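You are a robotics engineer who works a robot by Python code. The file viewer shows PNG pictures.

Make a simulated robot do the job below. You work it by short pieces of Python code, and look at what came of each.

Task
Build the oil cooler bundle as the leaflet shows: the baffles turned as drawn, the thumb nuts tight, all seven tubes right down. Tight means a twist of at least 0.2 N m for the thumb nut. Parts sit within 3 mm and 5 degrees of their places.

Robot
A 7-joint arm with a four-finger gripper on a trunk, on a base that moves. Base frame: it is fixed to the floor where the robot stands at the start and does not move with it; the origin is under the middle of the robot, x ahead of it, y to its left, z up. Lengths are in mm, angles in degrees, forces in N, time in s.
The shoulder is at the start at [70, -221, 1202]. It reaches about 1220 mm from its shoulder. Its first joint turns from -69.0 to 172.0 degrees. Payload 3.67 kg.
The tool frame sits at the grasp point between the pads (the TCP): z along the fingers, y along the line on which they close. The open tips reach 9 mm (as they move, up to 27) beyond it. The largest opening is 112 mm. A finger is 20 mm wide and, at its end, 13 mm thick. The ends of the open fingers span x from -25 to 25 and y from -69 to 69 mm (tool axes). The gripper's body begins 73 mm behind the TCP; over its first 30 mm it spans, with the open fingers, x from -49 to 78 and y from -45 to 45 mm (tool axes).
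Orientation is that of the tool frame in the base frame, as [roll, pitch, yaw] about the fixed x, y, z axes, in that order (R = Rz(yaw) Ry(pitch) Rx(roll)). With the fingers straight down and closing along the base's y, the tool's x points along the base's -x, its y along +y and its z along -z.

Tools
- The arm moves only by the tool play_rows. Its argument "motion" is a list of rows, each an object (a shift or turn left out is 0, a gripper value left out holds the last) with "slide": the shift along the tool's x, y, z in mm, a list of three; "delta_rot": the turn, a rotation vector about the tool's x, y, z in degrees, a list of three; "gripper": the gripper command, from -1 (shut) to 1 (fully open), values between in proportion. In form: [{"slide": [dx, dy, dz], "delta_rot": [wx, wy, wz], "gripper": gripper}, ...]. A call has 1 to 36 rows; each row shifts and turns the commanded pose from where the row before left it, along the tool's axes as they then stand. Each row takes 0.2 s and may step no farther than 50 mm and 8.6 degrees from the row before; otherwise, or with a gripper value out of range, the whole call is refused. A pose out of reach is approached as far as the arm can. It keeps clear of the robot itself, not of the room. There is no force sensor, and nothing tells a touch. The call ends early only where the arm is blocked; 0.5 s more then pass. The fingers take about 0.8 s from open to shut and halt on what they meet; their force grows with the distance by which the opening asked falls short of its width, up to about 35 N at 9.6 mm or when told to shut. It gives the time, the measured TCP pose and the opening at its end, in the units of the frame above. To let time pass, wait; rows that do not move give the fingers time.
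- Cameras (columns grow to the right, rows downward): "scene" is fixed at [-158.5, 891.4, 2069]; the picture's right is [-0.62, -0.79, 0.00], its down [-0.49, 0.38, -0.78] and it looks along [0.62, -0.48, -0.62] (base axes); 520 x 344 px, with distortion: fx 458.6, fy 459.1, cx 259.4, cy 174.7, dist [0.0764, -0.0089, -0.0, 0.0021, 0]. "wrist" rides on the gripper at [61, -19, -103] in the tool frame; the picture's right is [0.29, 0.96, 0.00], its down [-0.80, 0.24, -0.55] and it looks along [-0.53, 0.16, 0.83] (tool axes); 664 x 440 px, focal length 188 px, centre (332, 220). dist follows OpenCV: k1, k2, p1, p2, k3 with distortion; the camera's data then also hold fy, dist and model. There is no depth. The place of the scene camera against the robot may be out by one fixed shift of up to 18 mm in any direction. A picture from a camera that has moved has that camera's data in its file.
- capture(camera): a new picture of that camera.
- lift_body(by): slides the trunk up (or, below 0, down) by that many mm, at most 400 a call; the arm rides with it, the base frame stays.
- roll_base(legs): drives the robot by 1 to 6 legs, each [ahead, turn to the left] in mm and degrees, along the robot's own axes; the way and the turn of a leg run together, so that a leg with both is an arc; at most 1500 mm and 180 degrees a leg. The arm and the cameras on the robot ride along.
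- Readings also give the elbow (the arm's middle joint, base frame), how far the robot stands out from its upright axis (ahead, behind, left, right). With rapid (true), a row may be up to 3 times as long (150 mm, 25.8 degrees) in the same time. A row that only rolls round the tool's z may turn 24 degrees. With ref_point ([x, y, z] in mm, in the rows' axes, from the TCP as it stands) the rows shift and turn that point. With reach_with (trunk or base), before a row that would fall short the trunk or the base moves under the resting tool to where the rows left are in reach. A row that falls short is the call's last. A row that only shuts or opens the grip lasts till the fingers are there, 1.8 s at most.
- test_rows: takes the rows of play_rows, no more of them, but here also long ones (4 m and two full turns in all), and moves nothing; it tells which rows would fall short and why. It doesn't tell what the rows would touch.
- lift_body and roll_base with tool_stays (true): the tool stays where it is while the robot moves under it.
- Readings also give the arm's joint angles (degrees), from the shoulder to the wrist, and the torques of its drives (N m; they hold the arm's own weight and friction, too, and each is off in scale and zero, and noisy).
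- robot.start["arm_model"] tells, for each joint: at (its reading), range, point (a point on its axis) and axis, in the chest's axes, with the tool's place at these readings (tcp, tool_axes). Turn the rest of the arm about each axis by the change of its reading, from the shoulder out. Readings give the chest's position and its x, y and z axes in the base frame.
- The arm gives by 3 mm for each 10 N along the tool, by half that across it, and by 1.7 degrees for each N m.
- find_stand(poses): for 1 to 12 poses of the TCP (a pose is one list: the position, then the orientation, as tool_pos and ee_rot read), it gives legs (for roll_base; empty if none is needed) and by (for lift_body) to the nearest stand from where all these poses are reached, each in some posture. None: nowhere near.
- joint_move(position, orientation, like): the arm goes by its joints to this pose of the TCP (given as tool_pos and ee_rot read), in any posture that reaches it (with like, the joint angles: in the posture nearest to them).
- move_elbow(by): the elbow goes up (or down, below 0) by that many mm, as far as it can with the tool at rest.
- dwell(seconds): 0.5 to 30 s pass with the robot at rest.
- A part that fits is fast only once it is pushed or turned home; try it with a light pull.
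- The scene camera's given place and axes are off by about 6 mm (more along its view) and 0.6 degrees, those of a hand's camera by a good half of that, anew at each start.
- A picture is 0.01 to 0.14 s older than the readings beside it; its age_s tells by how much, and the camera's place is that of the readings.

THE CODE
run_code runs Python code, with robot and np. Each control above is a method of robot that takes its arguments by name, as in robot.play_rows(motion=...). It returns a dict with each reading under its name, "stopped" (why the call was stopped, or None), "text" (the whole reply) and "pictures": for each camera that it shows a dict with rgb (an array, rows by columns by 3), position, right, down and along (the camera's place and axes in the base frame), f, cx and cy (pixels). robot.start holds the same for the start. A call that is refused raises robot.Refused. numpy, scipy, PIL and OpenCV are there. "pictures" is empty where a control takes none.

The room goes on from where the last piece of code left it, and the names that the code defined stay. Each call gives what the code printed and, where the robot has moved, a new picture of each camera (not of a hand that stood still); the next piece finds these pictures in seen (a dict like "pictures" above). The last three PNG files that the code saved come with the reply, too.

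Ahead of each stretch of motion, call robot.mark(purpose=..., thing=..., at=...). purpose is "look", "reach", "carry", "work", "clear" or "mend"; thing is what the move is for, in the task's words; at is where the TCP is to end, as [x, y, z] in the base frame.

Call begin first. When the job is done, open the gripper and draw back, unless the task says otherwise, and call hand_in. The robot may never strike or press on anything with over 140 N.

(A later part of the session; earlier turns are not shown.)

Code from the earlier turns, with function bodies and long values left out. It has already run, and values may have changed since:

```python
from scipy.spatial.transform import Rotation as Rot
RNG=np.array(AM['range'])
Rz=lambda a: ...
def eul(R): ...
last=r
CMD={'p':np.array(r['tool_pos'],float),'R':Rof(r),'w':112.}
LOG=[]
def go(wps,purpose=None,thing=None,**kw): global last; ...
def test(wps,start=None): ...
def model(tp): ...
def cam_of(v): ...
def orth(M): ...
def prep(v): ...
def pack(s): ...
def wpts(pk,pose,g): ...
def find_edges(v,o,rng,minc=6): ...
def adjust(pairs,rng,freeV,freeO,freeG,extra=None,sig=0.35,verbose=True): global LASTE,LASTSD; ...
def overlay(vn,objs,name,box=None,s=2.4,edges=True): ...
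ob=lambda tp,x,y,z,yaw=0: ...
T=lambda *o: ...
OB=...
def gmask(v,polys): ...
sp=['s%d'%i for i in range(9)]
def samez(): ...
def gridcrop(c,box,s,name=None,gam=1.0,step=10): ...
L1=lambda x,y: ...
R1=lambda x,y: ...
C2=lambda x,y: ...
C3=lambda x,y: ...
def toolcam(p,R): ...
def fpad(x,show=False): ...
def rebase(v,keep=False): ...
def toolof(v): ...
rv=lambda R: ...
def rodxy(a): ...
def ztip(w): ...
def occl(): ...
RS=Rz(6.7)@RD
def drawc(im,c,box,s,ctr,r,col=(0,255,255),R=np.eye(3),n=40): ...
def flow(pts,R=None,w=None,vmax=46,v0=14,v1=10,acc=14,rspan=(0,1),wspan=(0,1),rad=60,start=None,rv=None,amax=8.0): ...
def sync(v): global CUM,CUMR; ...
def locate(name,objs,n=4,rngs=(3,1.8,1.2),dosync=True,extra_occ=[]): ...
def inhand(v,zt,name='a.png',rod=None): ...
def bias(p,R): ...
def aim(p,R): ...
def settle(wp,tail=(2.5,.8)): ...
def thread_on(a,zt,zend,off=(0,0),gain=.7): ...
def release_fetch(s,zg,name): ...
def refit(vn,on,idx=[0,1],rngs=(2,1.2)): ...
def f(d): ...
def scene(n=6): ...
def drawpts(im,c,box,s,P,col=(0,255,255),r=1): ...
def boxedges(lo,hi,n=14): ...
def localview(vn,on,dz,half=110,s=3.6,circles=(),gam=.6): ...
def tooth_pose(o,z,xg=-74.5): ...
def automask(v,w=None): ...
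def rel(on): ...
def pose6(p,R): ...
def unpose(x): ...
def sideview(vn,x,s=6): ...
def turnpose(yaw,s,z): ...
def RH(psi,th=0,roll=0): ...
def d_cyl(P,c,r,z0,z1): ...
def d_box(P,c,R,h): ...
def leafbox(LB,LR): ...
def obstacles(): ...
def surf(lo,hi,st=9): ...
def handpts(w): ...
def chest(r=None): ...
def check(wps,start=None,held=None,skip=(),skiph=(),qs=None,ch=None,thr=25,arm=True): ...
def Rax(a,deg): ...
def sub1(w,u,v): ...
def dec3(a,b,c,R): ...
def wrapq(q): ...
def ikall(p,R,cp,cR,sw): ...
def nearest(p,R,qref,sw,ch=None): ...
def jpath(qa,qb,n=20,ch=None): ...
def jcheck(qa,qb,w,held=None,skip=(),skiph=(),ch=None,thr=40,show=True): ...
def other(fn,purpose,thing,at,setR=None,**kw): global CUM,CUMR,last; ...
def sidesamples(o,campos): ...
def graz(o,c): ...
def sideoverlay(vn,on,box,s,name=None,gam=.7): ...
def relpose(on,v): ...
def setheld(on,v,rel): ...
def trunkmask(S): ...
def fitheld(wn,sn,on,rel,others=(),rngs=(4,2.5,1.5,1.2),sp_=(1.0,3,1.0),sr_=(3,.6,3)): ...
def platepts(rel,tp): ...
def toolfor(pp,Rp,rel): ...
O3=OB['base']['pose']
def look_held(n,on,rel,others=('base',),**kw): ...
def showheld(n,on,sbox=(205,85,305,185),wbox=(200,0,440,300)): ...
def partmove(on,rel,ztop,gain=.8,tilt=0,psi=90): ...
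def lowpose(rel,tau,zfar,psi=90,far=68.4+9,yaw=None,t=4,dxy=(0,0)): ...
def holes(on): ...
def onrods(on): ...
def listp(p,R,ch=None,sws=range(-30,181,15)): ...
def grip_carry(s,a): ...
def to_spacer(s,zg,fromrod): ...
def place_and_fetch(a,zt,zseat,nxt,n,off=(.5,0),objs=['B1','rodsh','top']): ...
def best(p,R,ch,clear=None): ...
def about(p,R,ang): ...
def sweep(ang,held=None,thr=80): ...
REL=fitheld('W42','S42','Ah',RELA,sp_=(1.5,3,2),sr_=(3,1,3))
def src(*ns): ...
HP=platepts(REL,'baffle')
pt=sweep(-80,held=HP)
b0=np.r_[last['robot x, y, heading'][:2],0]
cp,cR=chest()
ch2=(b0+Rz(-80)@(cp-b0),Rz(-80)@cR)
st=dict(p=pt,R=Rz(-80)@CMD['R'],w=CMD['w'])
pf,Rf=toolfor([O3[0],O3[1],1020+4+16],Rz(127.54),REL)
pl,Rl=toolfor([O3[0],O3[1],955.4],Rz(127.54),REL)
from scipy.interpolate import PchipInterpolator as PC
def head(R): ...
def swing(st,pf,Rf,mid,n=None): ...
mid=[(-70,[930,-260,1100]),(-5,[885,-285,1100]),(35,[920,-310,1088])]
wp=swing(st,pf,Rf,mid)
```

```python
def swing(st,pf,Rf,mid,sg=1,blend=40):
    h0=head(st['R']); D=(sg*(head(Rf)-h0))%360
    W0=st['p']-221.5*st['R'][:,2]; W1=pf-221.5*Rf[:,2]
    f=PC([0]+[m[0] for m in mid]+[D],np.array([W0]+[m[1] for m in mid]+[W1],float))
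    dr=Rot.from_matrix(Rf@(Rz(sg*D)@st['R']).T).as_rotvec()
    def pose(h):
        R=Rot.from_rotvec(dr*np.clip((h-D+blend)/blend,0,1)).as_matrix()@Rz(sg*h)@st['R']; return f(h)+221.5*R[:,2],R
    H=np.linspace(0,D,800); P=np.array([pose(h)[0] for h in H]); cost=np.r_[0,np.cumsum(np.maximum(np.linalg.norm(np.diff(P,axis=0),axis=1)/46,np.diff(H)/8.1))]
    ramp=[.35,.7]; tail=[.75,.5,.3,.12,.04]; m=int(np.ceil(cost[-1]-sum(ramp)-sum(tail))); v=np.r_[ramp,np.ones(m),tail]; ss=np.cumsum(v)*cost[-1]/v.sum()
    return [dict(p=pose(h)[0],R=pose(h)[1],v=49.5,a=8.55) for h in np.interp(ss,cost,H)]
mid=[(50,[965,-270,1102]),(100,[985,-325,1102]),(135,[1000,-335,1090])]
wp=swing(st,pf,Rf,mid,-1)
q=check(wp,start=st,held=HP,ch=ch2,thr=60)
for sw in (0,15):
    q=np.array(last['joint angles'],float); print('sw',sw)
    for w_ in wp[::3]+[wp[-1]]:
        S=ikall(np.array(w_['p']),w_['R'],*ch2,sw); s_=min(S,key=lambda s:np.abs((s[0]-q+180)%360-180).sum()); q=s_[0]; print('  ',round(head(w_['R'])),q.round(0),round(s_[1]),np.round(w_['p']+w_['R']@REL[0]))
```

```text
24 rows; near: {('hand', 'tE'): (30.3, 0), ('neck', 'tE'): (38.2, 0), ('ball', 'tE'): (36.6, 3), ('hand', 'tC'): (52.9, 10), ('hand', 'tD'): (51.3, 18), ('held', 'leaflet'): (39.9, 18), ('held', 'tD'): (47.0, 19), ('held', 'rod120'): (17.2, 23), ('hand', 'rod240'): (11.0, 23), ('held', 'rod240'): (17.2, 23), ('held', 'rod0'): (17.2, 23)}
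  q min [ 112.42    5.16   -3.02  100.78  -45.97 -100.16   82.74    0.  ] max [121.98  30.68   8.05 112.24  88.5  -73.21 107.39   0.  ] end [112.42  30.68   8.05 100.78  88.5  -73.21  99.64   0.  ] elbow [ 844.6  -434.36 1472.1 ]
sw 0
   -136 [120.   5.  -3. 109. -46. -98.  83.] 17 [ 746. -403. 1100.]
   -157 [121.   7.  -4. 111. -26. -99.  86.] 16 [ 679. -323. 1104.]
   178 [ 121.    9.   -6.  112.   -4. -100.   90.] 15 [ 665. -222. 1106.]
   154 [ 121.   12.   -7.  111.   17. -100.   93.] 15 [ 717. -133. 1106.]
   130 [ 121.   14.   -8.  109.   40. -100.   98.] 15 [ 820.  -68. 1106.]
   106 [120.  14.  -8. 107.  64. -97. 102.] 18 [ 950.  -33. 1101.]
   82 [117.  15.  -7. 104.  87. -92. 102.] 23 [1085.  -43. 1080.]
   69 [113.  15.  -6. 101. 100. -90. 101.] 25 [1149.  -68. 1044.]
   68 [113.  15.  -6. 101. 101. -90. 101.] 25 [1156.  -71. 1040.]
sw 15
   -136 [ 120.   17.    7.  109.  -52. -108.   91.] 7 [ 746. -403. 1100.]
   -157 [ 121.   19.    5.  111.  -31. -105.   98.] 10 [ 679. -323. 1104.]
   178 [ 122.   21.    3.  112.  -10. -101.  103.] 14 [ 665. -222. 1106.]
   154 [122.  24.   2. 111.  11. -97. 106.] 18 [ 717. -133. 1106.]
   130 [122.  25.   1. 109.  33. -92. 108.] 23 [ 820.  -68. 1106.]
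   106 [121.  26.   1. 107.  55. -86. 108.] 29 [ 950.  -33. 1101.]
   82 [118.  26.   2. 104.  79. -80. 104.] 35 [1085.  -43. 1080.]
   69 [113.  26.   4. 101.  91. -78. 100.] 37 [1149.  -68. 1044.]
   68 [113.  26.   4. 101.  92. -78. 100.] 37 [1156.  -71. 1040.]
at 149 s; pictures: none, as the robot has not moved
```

```python
r=other(robot.roll_base,'carry','baffle',pt,legs=[[0,-80]])
print(r['robot x, y, heading'],r['width'])
pa,Ra=aim(pf,Rf); print(pa-pf)
wp=swing(CMD,pf,Rf,mid,-1)
q=check(wp,held=HP,thr=45); t=test(wp)
```

```text
t 153.0 pos [838.7, -388.9, 1099.8] rot [-88.3, 0.1, 137.0] w 3.8 | err [0. 0. 0.] [0. 0. 0.] | stopped None
   q [119.5, 4.4, -3.1, 108.6, -48.5, -98.5, 81.6] tq [43.05, -2.41, -2.8, -4.35, -0.46, -3.85, -0.47] elbow [865.5, -221.0, 1557.8] chest [307.0, -1.0, 1333.3]
[305.0, 1.1, 4.5] 3.8
[-0. -0. -0.]
24 rows; near: {('hand', 'tE'): (32.0, 16), ('neck', 'tE'): (38.4, 0), ('ball', 'tE'): (36.0, 2), ('held', 'leaflet'): (40.4, 18), ('held', 'rod120'): (17.2, 23), ('held', 'rod240'): (17.2, 23), ('hand', 'rod240'): (11.0, 23), ('held', 'rod0'): (17.2, 23)}
  q min [ 112.51    4.78   -3.    100.95  -46.04 -100.97   82.4     0.  ] max [121.92  28.91   7.47 112.32  89.71 -74.16 106.85   0.  ] end [112.51  28.91   7.47 100.95  89.71 -74.16  99.43   0.  ] elbow [ 848.33 -428.57 1474.72]
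24 every row is in reach
at 153 s; pictures: scene, wrist
```

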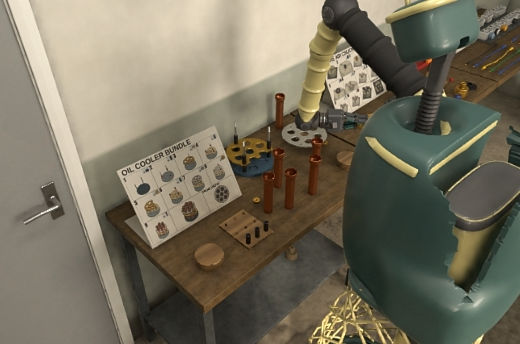

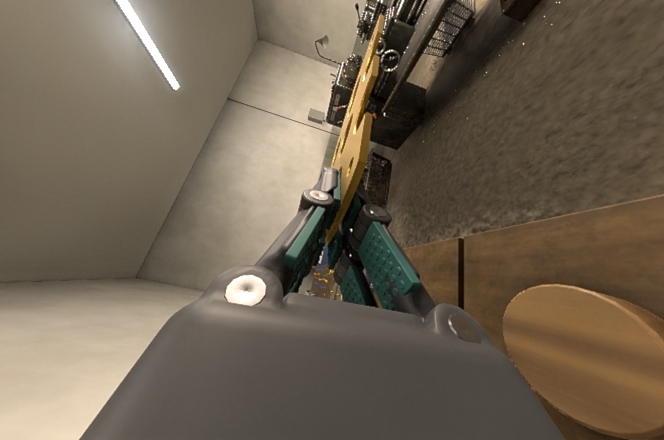

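```python
go(wp,'carry','baffle')
OB['rodsh']['rodz']=(95,150)
rel=look_held('43','Ah',REL,others=('B1','rodsh'))
showheld('43','Ah')
```

```text
t 158.4 pos [1090.6, -131.1, 1035.8] rot [-88.7, 0.4, -22.2] w 3.8 | err [ 0.96 -1.32 -1.65] [-0.57  0.48  0.04] | stopped None
   q [112.7, 28.9, 7.3, 101.0, 89.5, -73.4, 99.8] tq [44.94, -4.42, 14.17, -7.24, 0.43, -3.7, -0.4] elbow [847.1, -428.2, 1479.9] chest [307.8, -0.7, 1334.2]
{'W43/Ah': (69, 0.23), 'S43/Ah': (150, 0.13), 'W43/B1': (136, 0.21), 'W43/rodsh': (30, 0.42)}
  part [1154.94  -71.05 1035.36] [  0.97  -0.37 127.98] sd [0.44 0.41 0.23 0.24 0.15 0.35] | in hand [37.75 -0.47 80.25] [ 0.43 -0.42  0.56] | tool [1089.63 -131.02 1033.89] [-89.08   0.43 -22.24] d [-0.44  0.06 -0.58 -0.28  0.08  0.02]
  hole at rod 120 off [-1.25 -0.63] z 1031.9
  hole at rod 240 off [-0.09 -0.47] z 1032.3
  hole at rod 0 off [-0.82  0.45] z 1029.8
at 158 s; pictures: scene, wrist, b.png, a.png
```

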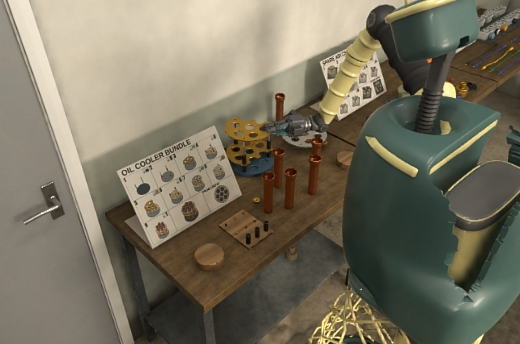

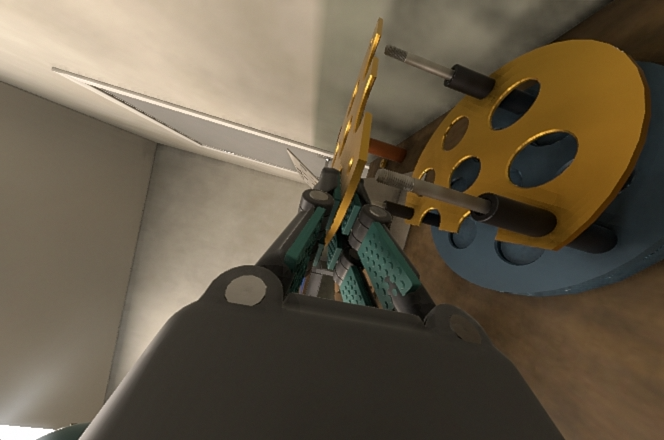

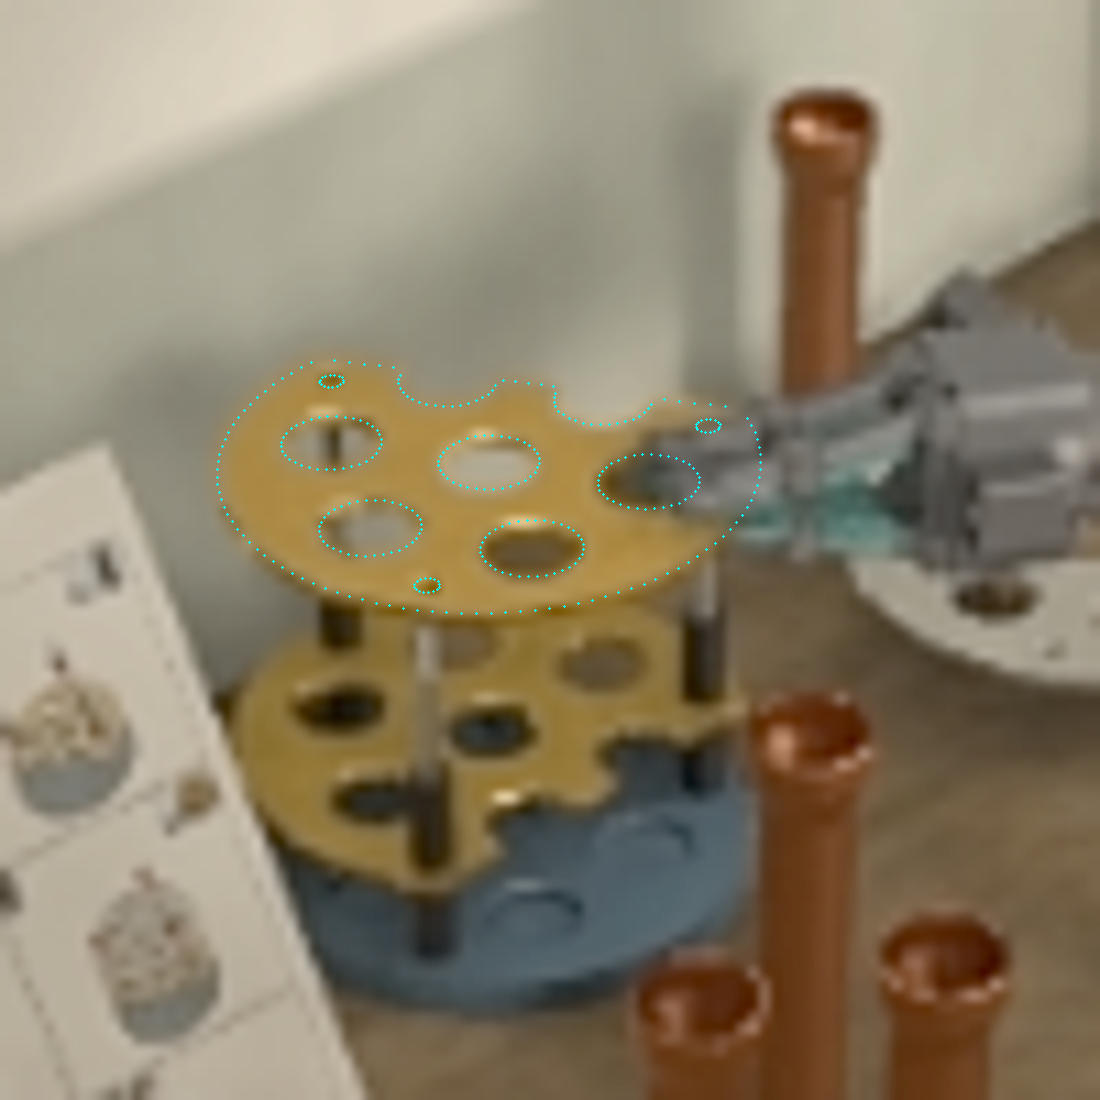

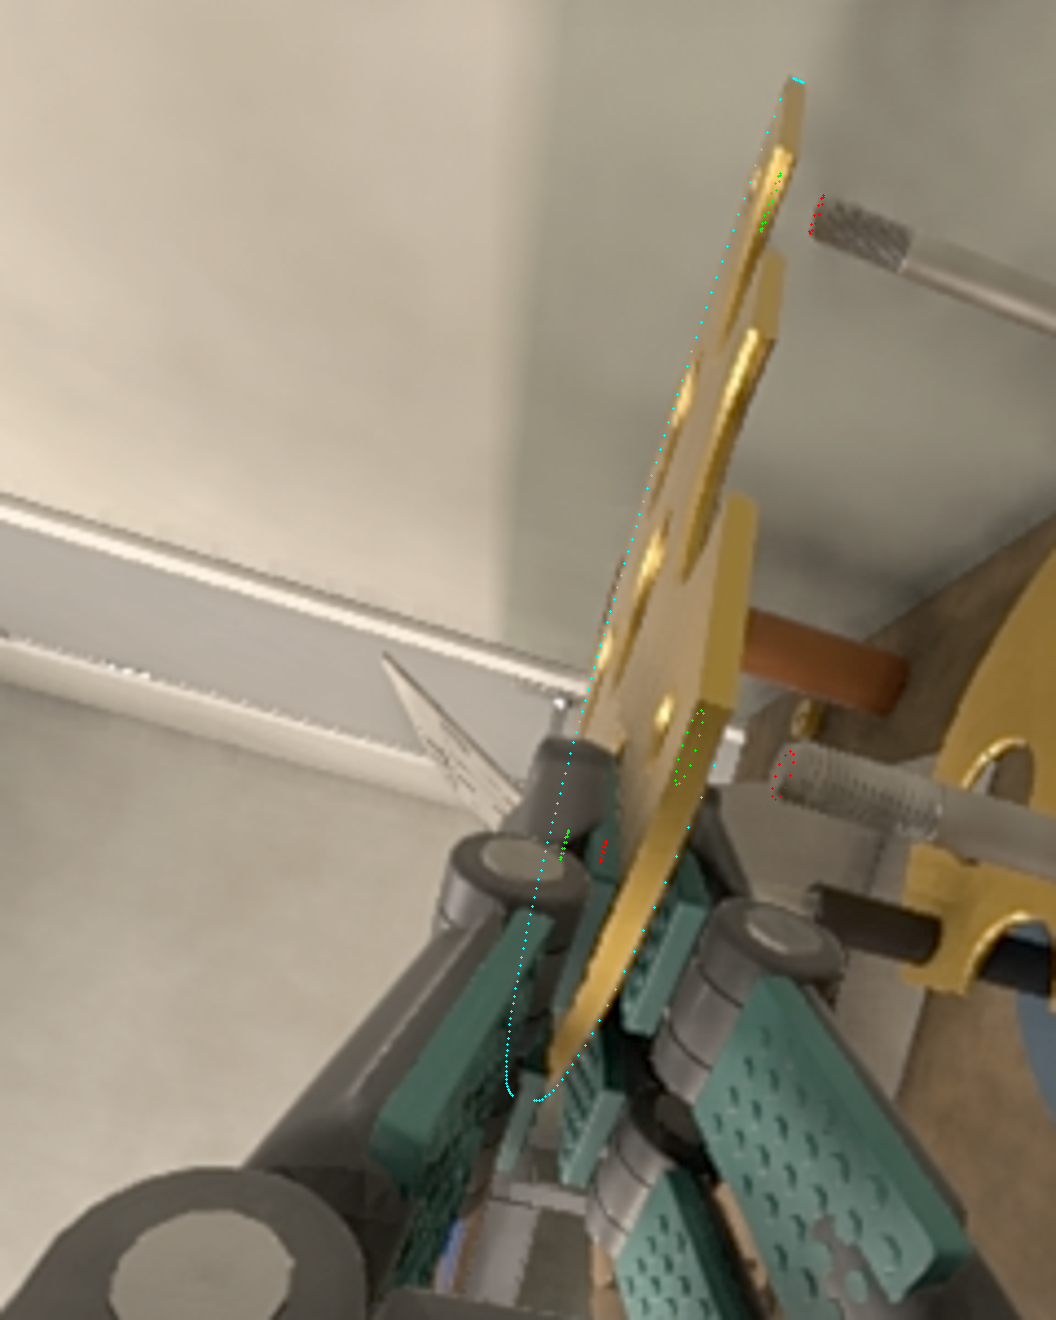

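```python
REL=rel
p_,R_=partmove('Ah',REL,1028.0,gain=.85)
print(p_-CMD['p'],rv(R_@CMD['R'].T))
go([dict(p=p_,R=R_,n=3),dict(n=1)],'carry','baffle')
rel=look_held('44','Ah',REL,others=('B1','rodsh'))
showheld('44','Ah')
```

```text
[ 0.19  0.61 -8.59] [ 0.26 -0.84 -0.38]
t 159.5 pos [1089.3, -129.9, 1028.0] rot [-87.7, -0.2, -22.8] w 3.8 | err [-0.51  0.51  2.7 ] [ 0.78 -0.27 -0.18] | stopped None
   q [111.1, 29.3, 8.2, 100.3, 89.9, -74.2, 98.3] tq [47.18, -5.69, 12.29, -7.35, 0.23, -3.69, -0.49] elbow [852.6, -430.1, 1465.4] chest [307.8, -0.6, 1334.2]
{'W44/Ah': (68, 0.2), 'S44/Ah': (157, 0.1), 'W44/B1': (138, 0.19), 'W44/rodsh': (26, 0.48)}
  part [1155.94  -70.3  1029.44] [ -0.33  -0.45 127.37] sd [0.45 0.42 0.22 0.23 0.15 0.35] | in hand [37.63 -0.51 80.42] [0.06 0.1  0.09] | tool [1090.17 -129.84 1025.93] [-87.97  -0.24 -22.76] d [-0.08 -0.05 -0.87 -0.29  0.08 -0.01]
  hole at rod 120 off [0.55 0.74] z 1026.1
  hole at rod 240 off [0.1  0.69] z 1024.7
  hole at rod 0 off [0.37 0.33] z 1025.5
at 159 s; pictures: scene, wrist, b.png, a.png
```

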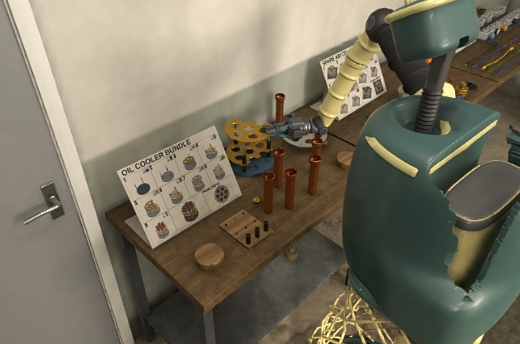

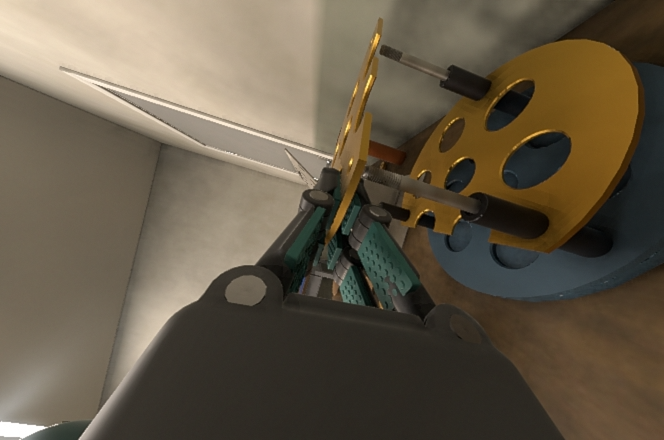

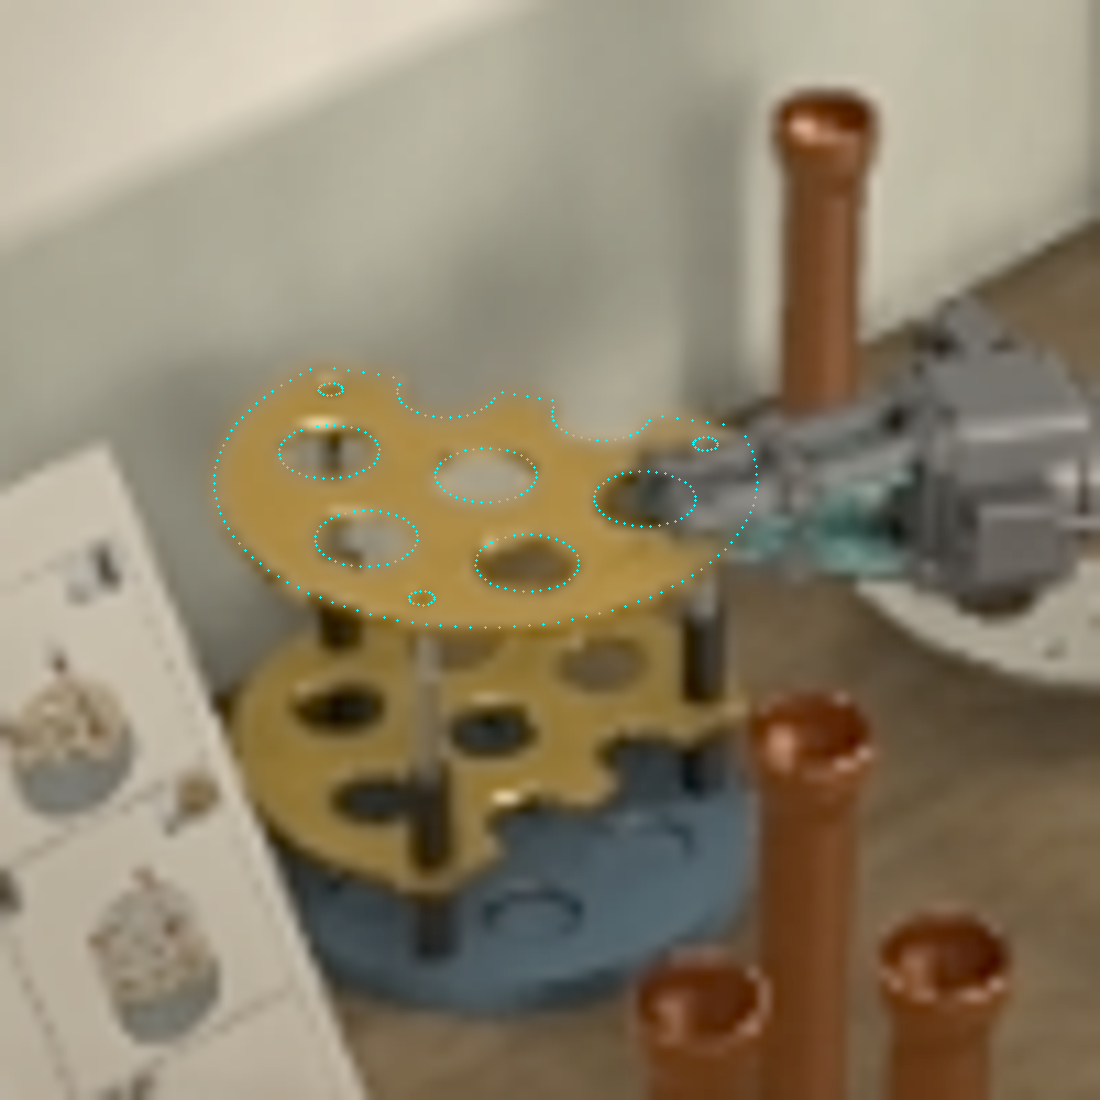

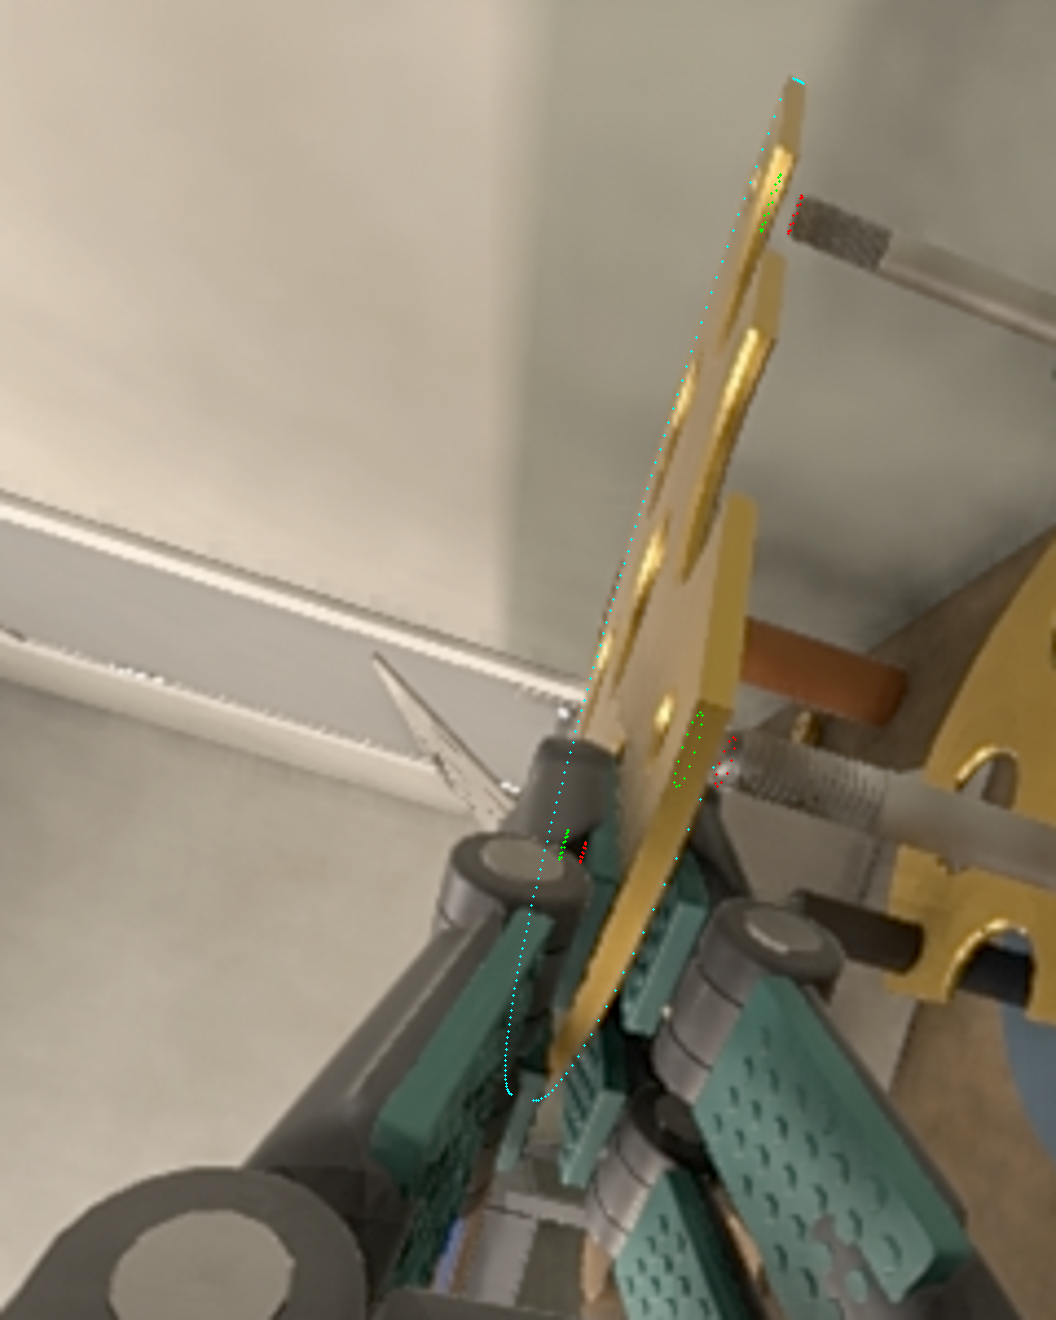

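```python
REL=rel
p_,R_=partmove('Ah',REL,1026.5,gain=.7)
go([dict(p=p_,R=R_,n=1),dict(p=p_-[0,0,14],v=3)],'carry','baffle')
OB['rodsh']['rodz']=(95,135)
rel=look_held('45','Ah',REL,others=('B1',))
showheld('45','Ah')
```

```text
t 161.8 pos [1089.3, -129.6, 1010.3] rot [-87.9, -0.4, -22.6] w 3.8 | err [-0.75  0.78  0.91] [ 0.39 -0.17  0.04] | stopped None
   q [109.2, 29.3, 8.8, 99.1, 89.5, -74.5, 97.6] tq [47.33, -3.87, 14.7, -6.34, 0.33, -3.9, -0.38] elbow [855.0, -430.0, 1449.8] chest [307.7, -0.6, 1334.2]
{'W45/Ah': (70, 0.12), 'S45/Ah': (157, 0.12), 'W45/B1': (136, 0.16)}
  part [1154.98  -70.57 1012.99] [ -0.42  -0.31 127.48] sd [0.44 0.43 0.21 0.23 0.14 0.35] | in hand [37.56 -0.63 80.49] [0.1  0.09 0.03] | tool [1089.46 -130.44 1009.33] [-88.06  -0.44 -22.56] d [ 0.01 -0.16 -0.59 -0.23  0.07 -0.01]
  hole at rod 120 off [-0.53  0.37] z 1009.5
  hole at rod 240 off [-0.68  0.35] z 1008.2
  hole at rod 0 off [-0.59  0.23] z 1009.3
at 162 s; pictures: scene, wrist, b.png, a.png
```

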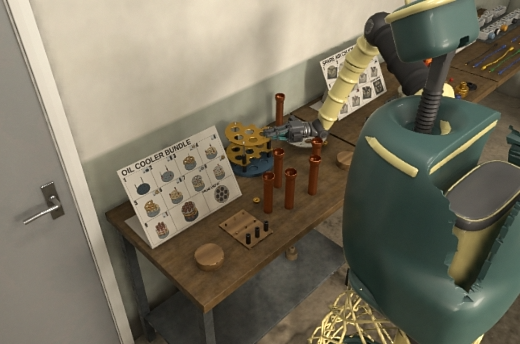

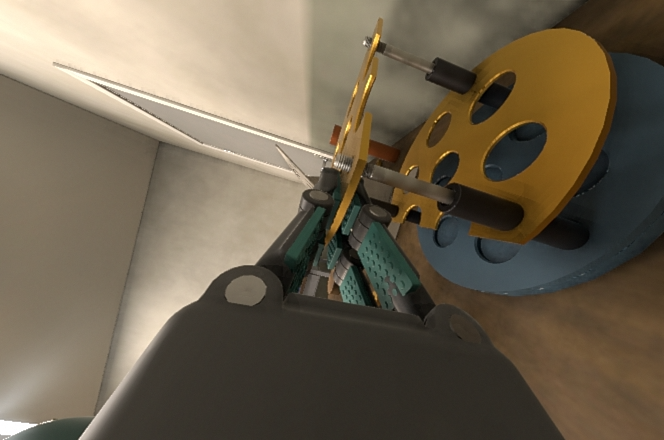

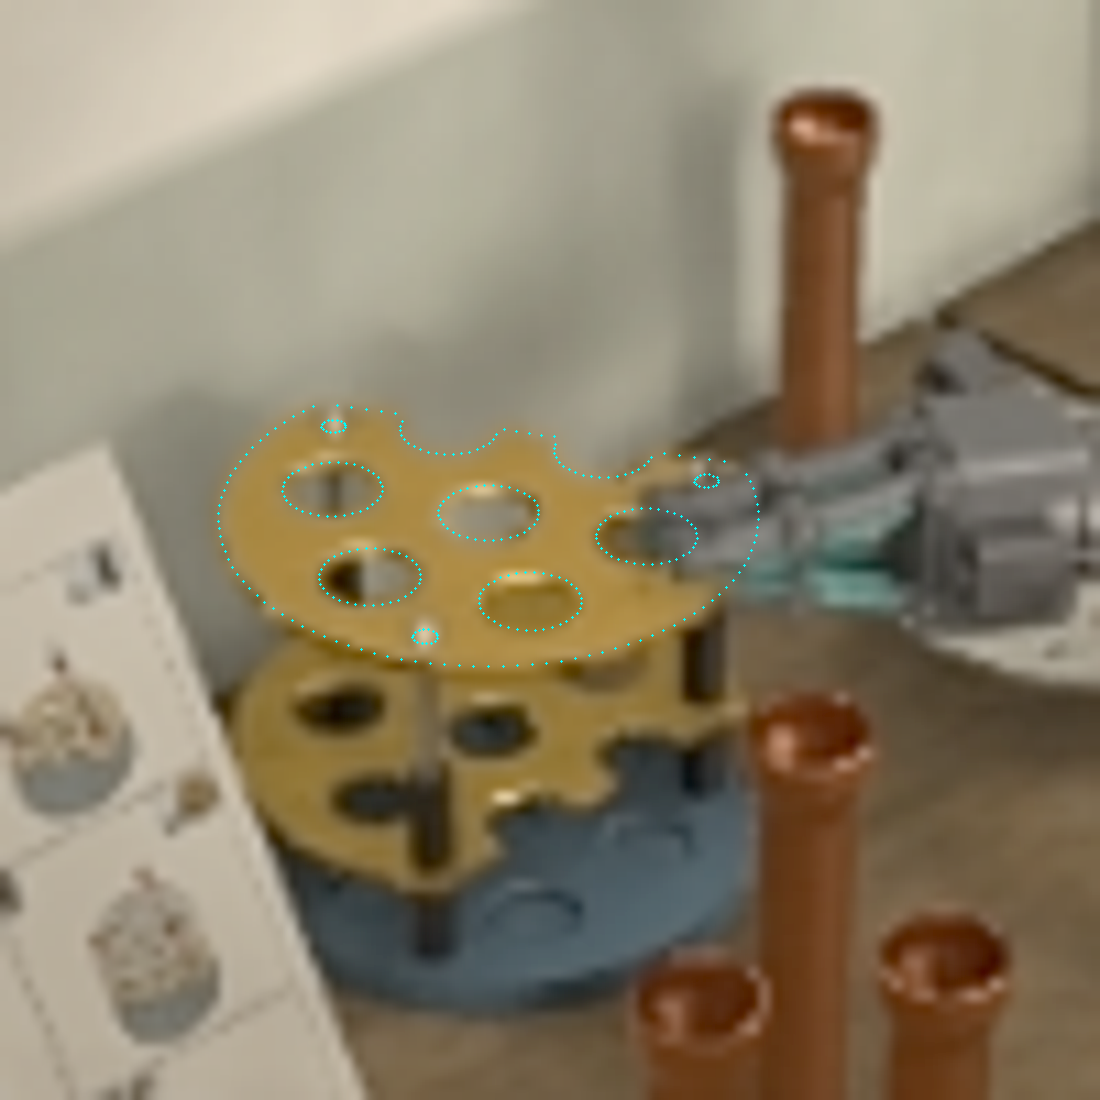

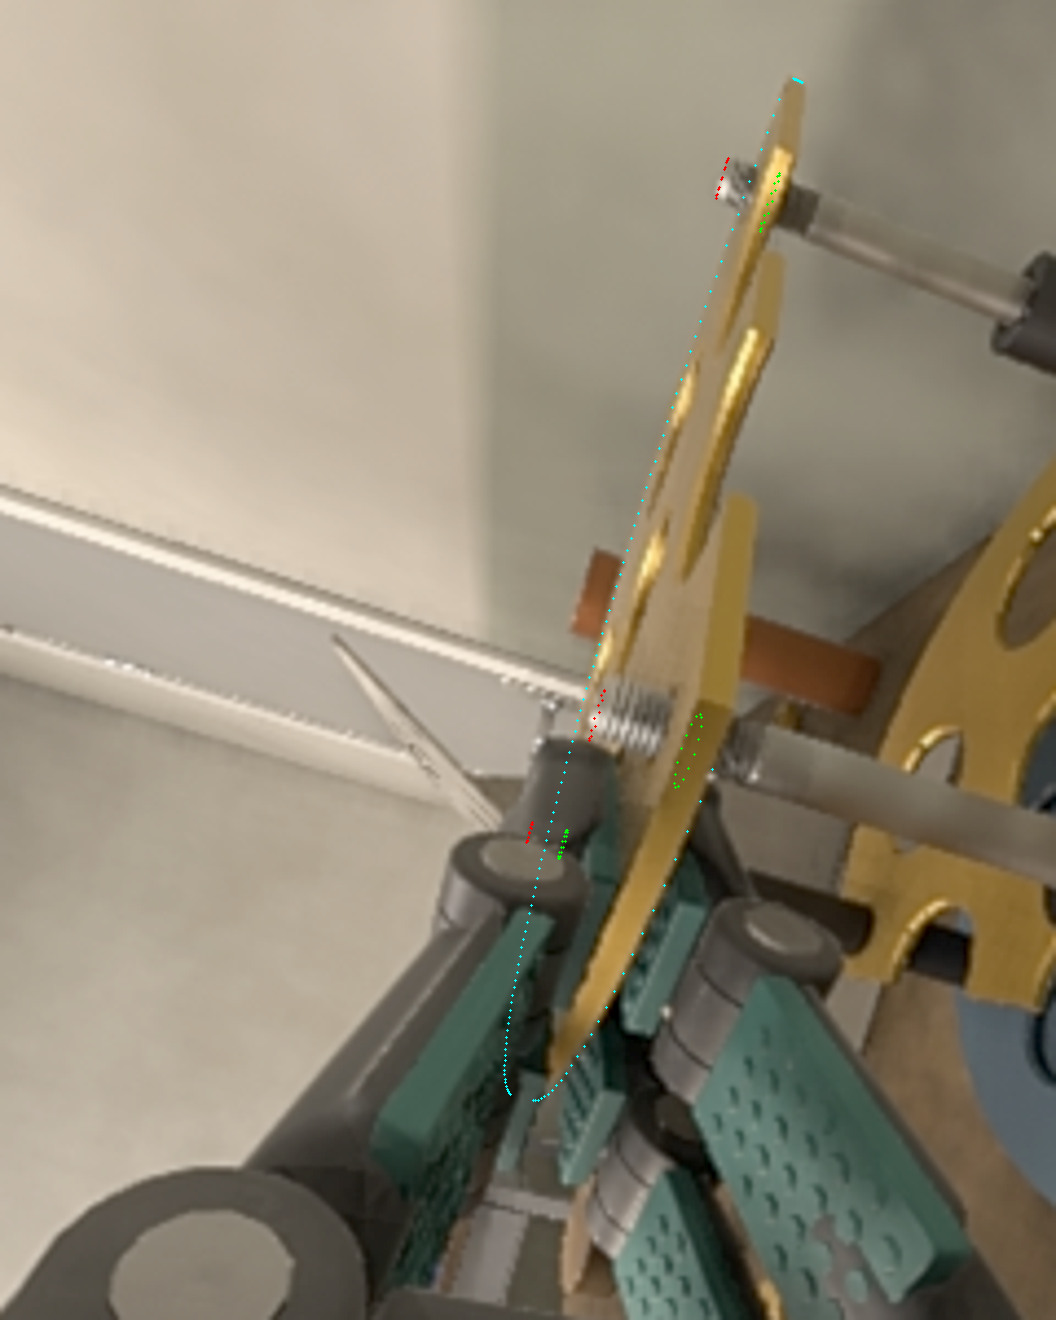

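```python
REL=rel
p_,R_=partmove('Ah',REL,955.2,gain=.7)
wp=settle(flow([p_],R=R_,vmax=9,v0=5,v1=5,acc=3,rspan=(0,.4)),tail=(1.5,.5))
check(wp,thr=30)
go(wp,'carry','baffle')
rel=look_held('46','Ah',REL,others=('B1',))
showheld('46','Ah')
```

```text
10 rows; near: {('hand', 'rod240'): (3.1, 8), ('hand', 'B1'): (20.1, 9), ('ball', 'top'): (21.4, 9), ('hand', 'top'): (28.7, 9)}
  q min [102.71  28.32   8.71  94.45  89.49 -75.8   96.5    0.  ] max [108.7   29.22   9.92  98.8   89.52 -74.43  97.54   0.  ] end [102.71  28.32   9.92  94.45  89.52 -75.8   96.5    0.  ] elbow [ 869.77 -419.88 1400.02]
t 164.0 pos [1088.4, -128.8, 955.1] rot [-88.2, -0.9, -22.6] w 3.8 | err [-1.53  1.9   3.07] [ 0.05 -0.47 -0.08] | stopped None
   q [102.9, 27.8, 9.5, 94.5, 90.1, -76.4, 96.2] tq [43.76, -3.11, 11.02, -6.8, 0.21, -2.67, -0.36] elbow [870.5, -417.1, 1406.4] chest [306.4, -0.7, 1334.6]
{'W46/Ah': (59, 0.13), 'S46/Ah': (145, 0.15), 'W46/B1': (85, 0.14)}
  part [1155.27  -70.9   957.22] [ -0.26   0.06 127.74] sd [0.48 0.42 0.2  0.29 0.14 0.35] | in hand [37.75 -0.78 80.17] [-0.01 -0.4   0.11] | tool [1089.58 -130.27  953.64] [-88.37  -0.79 -22.69] d [ 0.13 -0.92 -1.   -0.13  0.14 -0.04]
  hole at rod 120 off [-0.55 -0.24] z 953.1
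  hole at rod 240 off [-0.02 -0.16] z 952.9
  hole at rod 0 off [-0.35  0.26] z 953.6
at 164 s; pictures: scene, wrist, b.png, a.png
```

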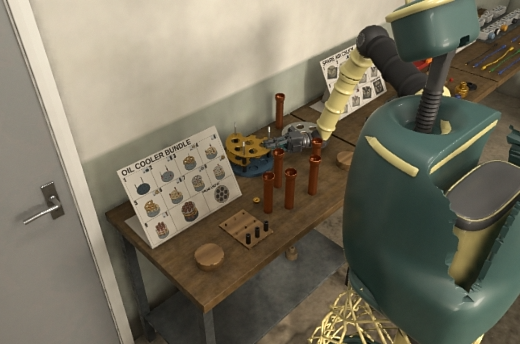

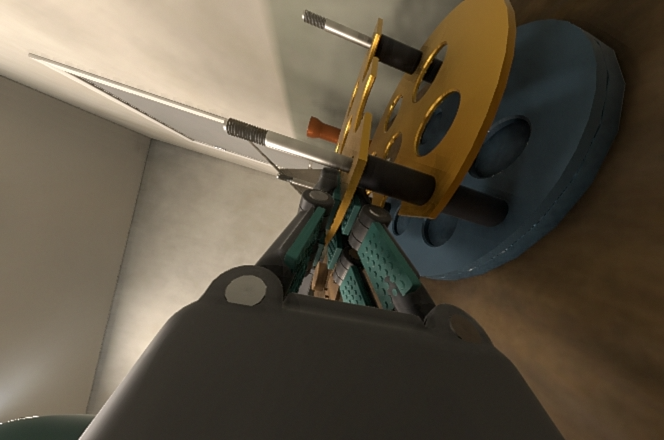

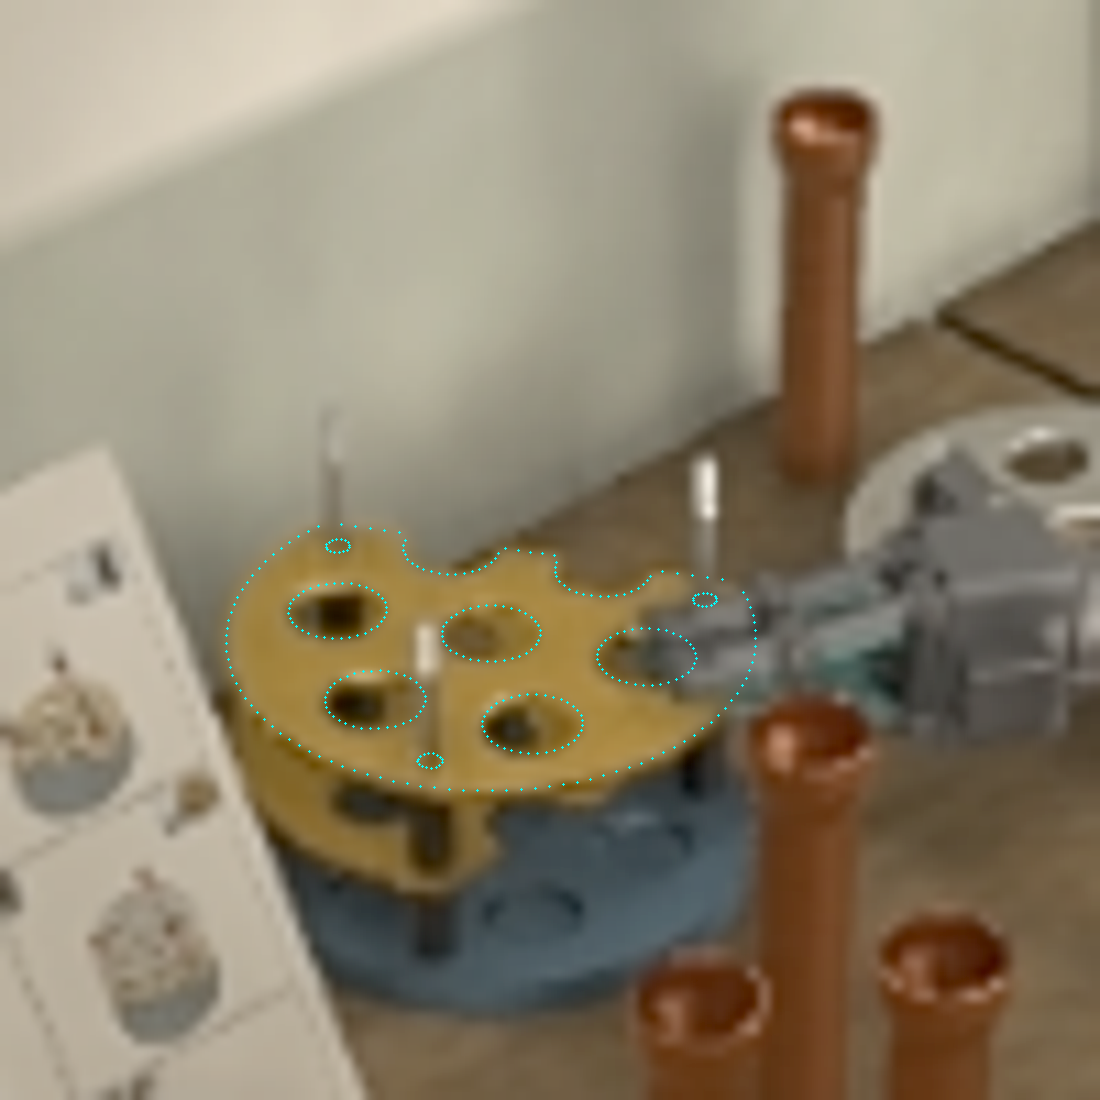

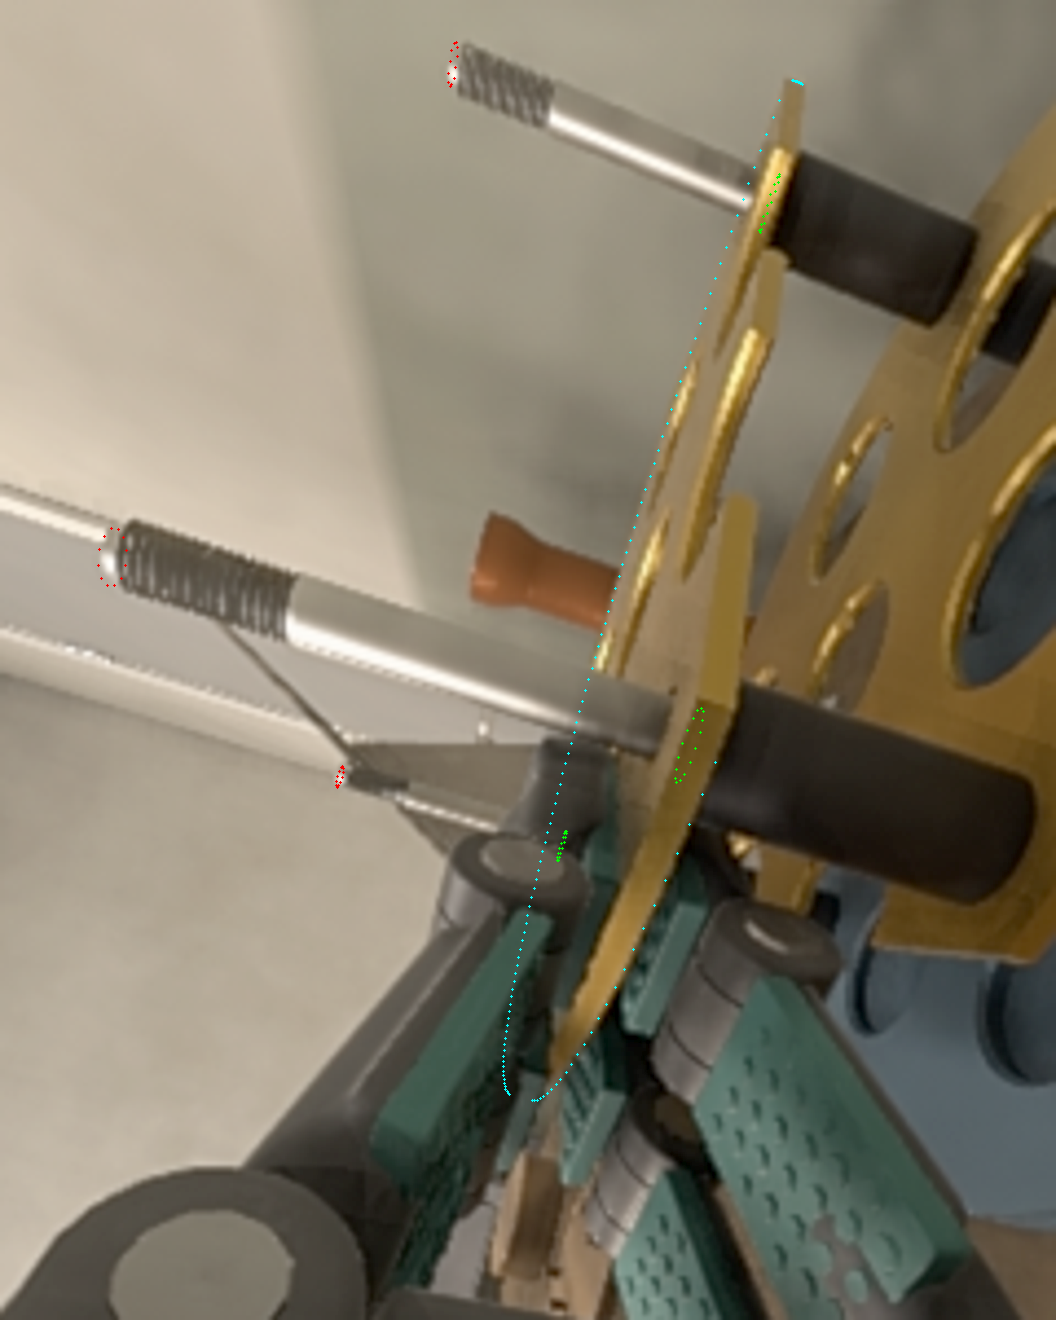

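```python
for c_,r_ in LOG:
    if abs(abs(r_['ee_rot'][0])-180)<4 or abs(abs(r_['ee_rot'][1])-180)<4: print(r_['time_s'],r_['tool_pos'],r_['joint angles'],r_['chest position'][2],r_['robot x, y, heading'])
print(sp)
listp([772,225,1000],RS,sws=range(-15,90,15))
```

```text
4.0 [897.4, 18.2, 1103.8] [156.9, -4.7, 26.2, 116.8, -9.6, -40.6, 28.4] 1202.8 [304.4, 1.5, 0.2]
6.4 [896.0, 195.3, 974.9] [139.5, -14.7, 38.3, 105.2, -25.1, -36.6, 54.2] 1201.7 [304.4, 1.5, 0.2]
7.7 [897.6, 193.6, 906.3] [133.1, -16.5, 36.4, 104.3, -30.9, -32.9, 56.7] 1201.1 [304.4, 1.5, 0.2]
8.9 [895.9, 195.3, 907.0] [133.3, -16.6, 36.4, 104.6, -31.0, -32.1, 57.0] 1201.1 [304.4, 1.5, 0.2]
11.8 [1105.3, -6.1, 1079.9] [133.7, 6.6, 32.9, 88.7, -33.4, -56.6, 33.4] 1202.7 [304.4, 1.5, 0.2]
12.5 [1102.9, -0.7, 1072.8] [133.5, 6.1, 32.9, 89.1, -33.3, -55.9, 33.8] 1202.7 [304.4, 1.5, 0.2]
13.8 [1101.8, -3.0, 1055.3] [132.5, 5.7, 32.1, 89.2, -33.4, -54.8, 34.1] 1202.7 [304.4, 1.5, 0.2]
15.5 [1103.4, -1.9, 949.8] [125.9, 3.4, 29.0, 89.7, -35.9, -46.5, 35.7] 1202.5 [304.4, 1.5, 0.2]
16.6 [1103.6, -2.2, 949.6] [125.8, 3.5, 29.1, 89.7, -36.0, -46.6, 35.2] 1202.5 [304.4, 1.5, 0.2]
19.9 [901.1, 150.2, 914.1] [134.3, -12.9, 34.6, 108.0, -32.2, -31.5, 55.4] 1201.1 [304.3, 1.5, 0.2]
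22.1 [902.5, 149.8, 915.2] [134.1, -12.7, 34.5, 107.9, -32.3, -31.6, 55.2] 1201.1 [304.4, 1.5, 0.2]
25.9 [1240.1, -59.9, 1080.7] [122.7, 6.3, 32.6, 64.3, -32.9, -67.9, 21.6] 1201.2 [304.4, 1.5, 0.2]
29.1 [1240.2, -59.2, 952.8] [115.2, 5.3, 30.1, 65.3, -34.7, -59.1, 22.7] 1203.5 [304.4, 1.5, 0.2]
30.1 [1241.6, -58.7, 953.0] [115.3, 5.3, 30.1, 65.3, -34.6, -59.1, 22.7] 1203.5 [304.4, 1.5, 0.2]
34.4 [889.3, 237.7, 912.8] [130.2, -16.1, 41.6, 101.0, -37.8, -37.3, 64.6] 1203.1 [304.3, 1.5, 0.2]
35.6 [892.7, 238.3, 913.9] [130.0, -16.2, 41.5, 100.7, -37.7, -37.5, 64.4] 1203.0 [304.4, 1.5, 0.2]
39.6 [1121.7, -151.6, 1077.9] [132.8, 20.4, 32.6, 90.5, -43.1, -60.5, 29.3] 1203.0 [304.4, 1.5, 0.2]
42.6 [1121.6, -149.3, 952.7] [125.0, 18.5, 29.6, 91.6, -47.1, -50.1, 31.6] 1202.2 [304.4, 1.5, 0.2]
43.6 [1121.3, -149.5, 952.5] [125.0, 18.6, 29.6, 91.6, -47.1, -50.1, 31.6] 1202.2 [304.4, 1.5, 0.2]
47.6 [811.5, -409.4, 933.8] [156.6, 49.5, -3.1, 131.6, -76.9, -44.1, 37.3] 1202.6 [304.4, 1.5, 0.2]
49.0 [813.9, -409.7, 903.0] [151.9, 49.5, -2.5, 131.0, -81.4, -40.9, 40.2] 1202.7 [304.4, 1.5, 0.2]
50.7 [814.5, -410.0, 902.2] [152.0, 49.6, -2.6, 130.9, -81.1, -40.9, 40.0] 1202.7 [304.4, 1.5, 0.2]
51.8 [814.4, -410.4, 915.8] [153.9, 49.4, -2.9, 131.1, -78.9, -42.1, 38.2] 1202.9 [304.4, 1.5, 0.2]
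55.9 [858.4, -328.9, 903.4] [143.3, 33.8, 4.7, 128.7, -70.9, -31.3, 121.5] 1202.5 [304.4, 1.5, 0.2]
58.1 [858.0, -329.0, 1030.9] [143.3, 33.6, 4.6, 128.7, -70.7, -31.1, 121.4] 1330.6 [304.4, 1.5, 0.2]
93.1 [879.0, 9.5, 1114.4] [139.8, 6.4, 34.7, 121.3, -47.5, -36.3, 59.7] 1332.5 [304.4, 1.5, 0.2]
95.7 [846.1, 141.8, 911.5] [121.3, -15.2, 33.0, 111.0, -61.9, -23.4, 83.6] 1334.0 [304.4, 1.5, 0.2]
97.1 [842.5, 142.9, 910.1] [120.9, -14.5, 33.7, 111.2, -63.7, -24.2, 85.2] 1333.8 [304.4, 1.5, 0.2]
100.6 [1103.5, -1.4, 1079.8] [119.8, 11.9, 41.2, 89.7, -53.0, -54.3, 45.8] 1332.6 [304.4, 1.5, 0.2]
103.7 [1102.6, -3.1, 963.7] [111.8, 9.5, 37.9, 87.5, -57.2, -47.2, 47.9] 1333.1 [304.4, 1.5, 0.2]
104.7 [1102.3, -2.8, 965.8] [111.9, 9.5, 37.9, 87.5, -57.2, -47.2, 47.9] 1333.1 [304.4, 1.5, 0.2]
108.9 [836.3, 188.0, 908.6] [117.0, -13.4, 39.6, 107.8, -68.8, -31.5, 89.9] 1332.2 [304.4, 1.5, 0.2]
110.2 [837.1, 187.1, 910.9] [117.1, -13.3, 39.6, 108.0, -68.7, -31.4, 89.8] 1332.2 [304.4, 1.5, 0.2]
114.4 [1242.2, -59.5, 1079.4] [108.9, 12.9, 47.2, 65.4, -54.5, -66.0, 31.1] 1333.2 [304.4, 1.5, 0.2]
117.4 [1240.5, -58.3, 965.8] [101.6, 11.1, 45.0, 62.7, -56.3, -59.8, 31.1] 1330.5 [304.4, 1.5, 0.2]
118.4 [1241.0, -58.8, 965.3] [101.5, 11.1, 45.0, 62.6, -56.3, -59.9, 31.0] 1330.5 [304.4, 1.5, 0.2]
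122.9 [831.7, 232.9, 912.7] [114.3, -14.6, 43.8, 104.1, -69.6, -36.4, 91.4] 1330.4 [304.4, 1.5, 0.2]
124.2 [831.8, 231.7, 911.3] [114.3, -14.5, 43.7, 104.2, -69.6, -36.3, 91.4] 1330.4 [304.4, 1.5, 0.2]
128.7 [1122.3, -148.7, 1084.2] [117.8, 27.1, 43.7, 91.3, -62.2, -59.8, 39.8] 1332.6 [304.4, 1.5, 0.2]
131.6 [1122.4, -149.6, 968.1] [110.2, 24.9, 40.9, 89.4, -66.4, -52.3, 41.8] 1330.6 [304.4, 1.5, 0.2]
132.7 [1121.9, -147.8, 967.2] [110.2, 24.8, 40.9, 89.4, -66.4, -52.2, 41.8] 1330.6 [304.4, 1.5, 0.2]
['s0', 's1', 's2', 's3', 's4', 's5', 's6', 's7', 's8']
 sw 15 [135. -21.  40. 116. -42. -23.  79.] margin 2 elbow [ 732.   18. 1654.]
 sw 15 [ 135.  -21.   40.  116.  138.   23. -101.] margin 2 elbow [ 732.   18. 1654.]
 sw 30 [127. -12.  46. 116. -64. -33.  96.] margin 11 elbow [ 801.  -51. 1615.]
 sw 30 [127. -12.  46. 116. 116.  33. -84.] margin 11 elbow [ 801.  -51. 1615.]
 sw 45 [117.  -4.  53. 116. -77. -46. 103.] margin 19 elbow [ 857. -115. 1552.]
 sw 45 [117.  -4.  53. 116. 103.  46. -77.] margin 19 elbow [ 857. -115. 1552.]
 sw 60 [107.   3.  62. 116. -85. -59. 106.] margin 26 elbow [ 895. -169. 1470.]
 sw 60 [107.   3.  62. 116.  95.  59. -74.] margin 26 elbow [ 895. -169. 1470.]
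 sw 75 [ 96.   8.  72. 116. -93. -72. 106.] margin 28 elbow [ 913. -209. 1374.]
 sw 75 [ 96.   8.  72. 116.  87.  72. -74.] margin 28 elbow [ 913. -209. 1374.]
at 164 s; pictures: none, as the robot has not moved
```

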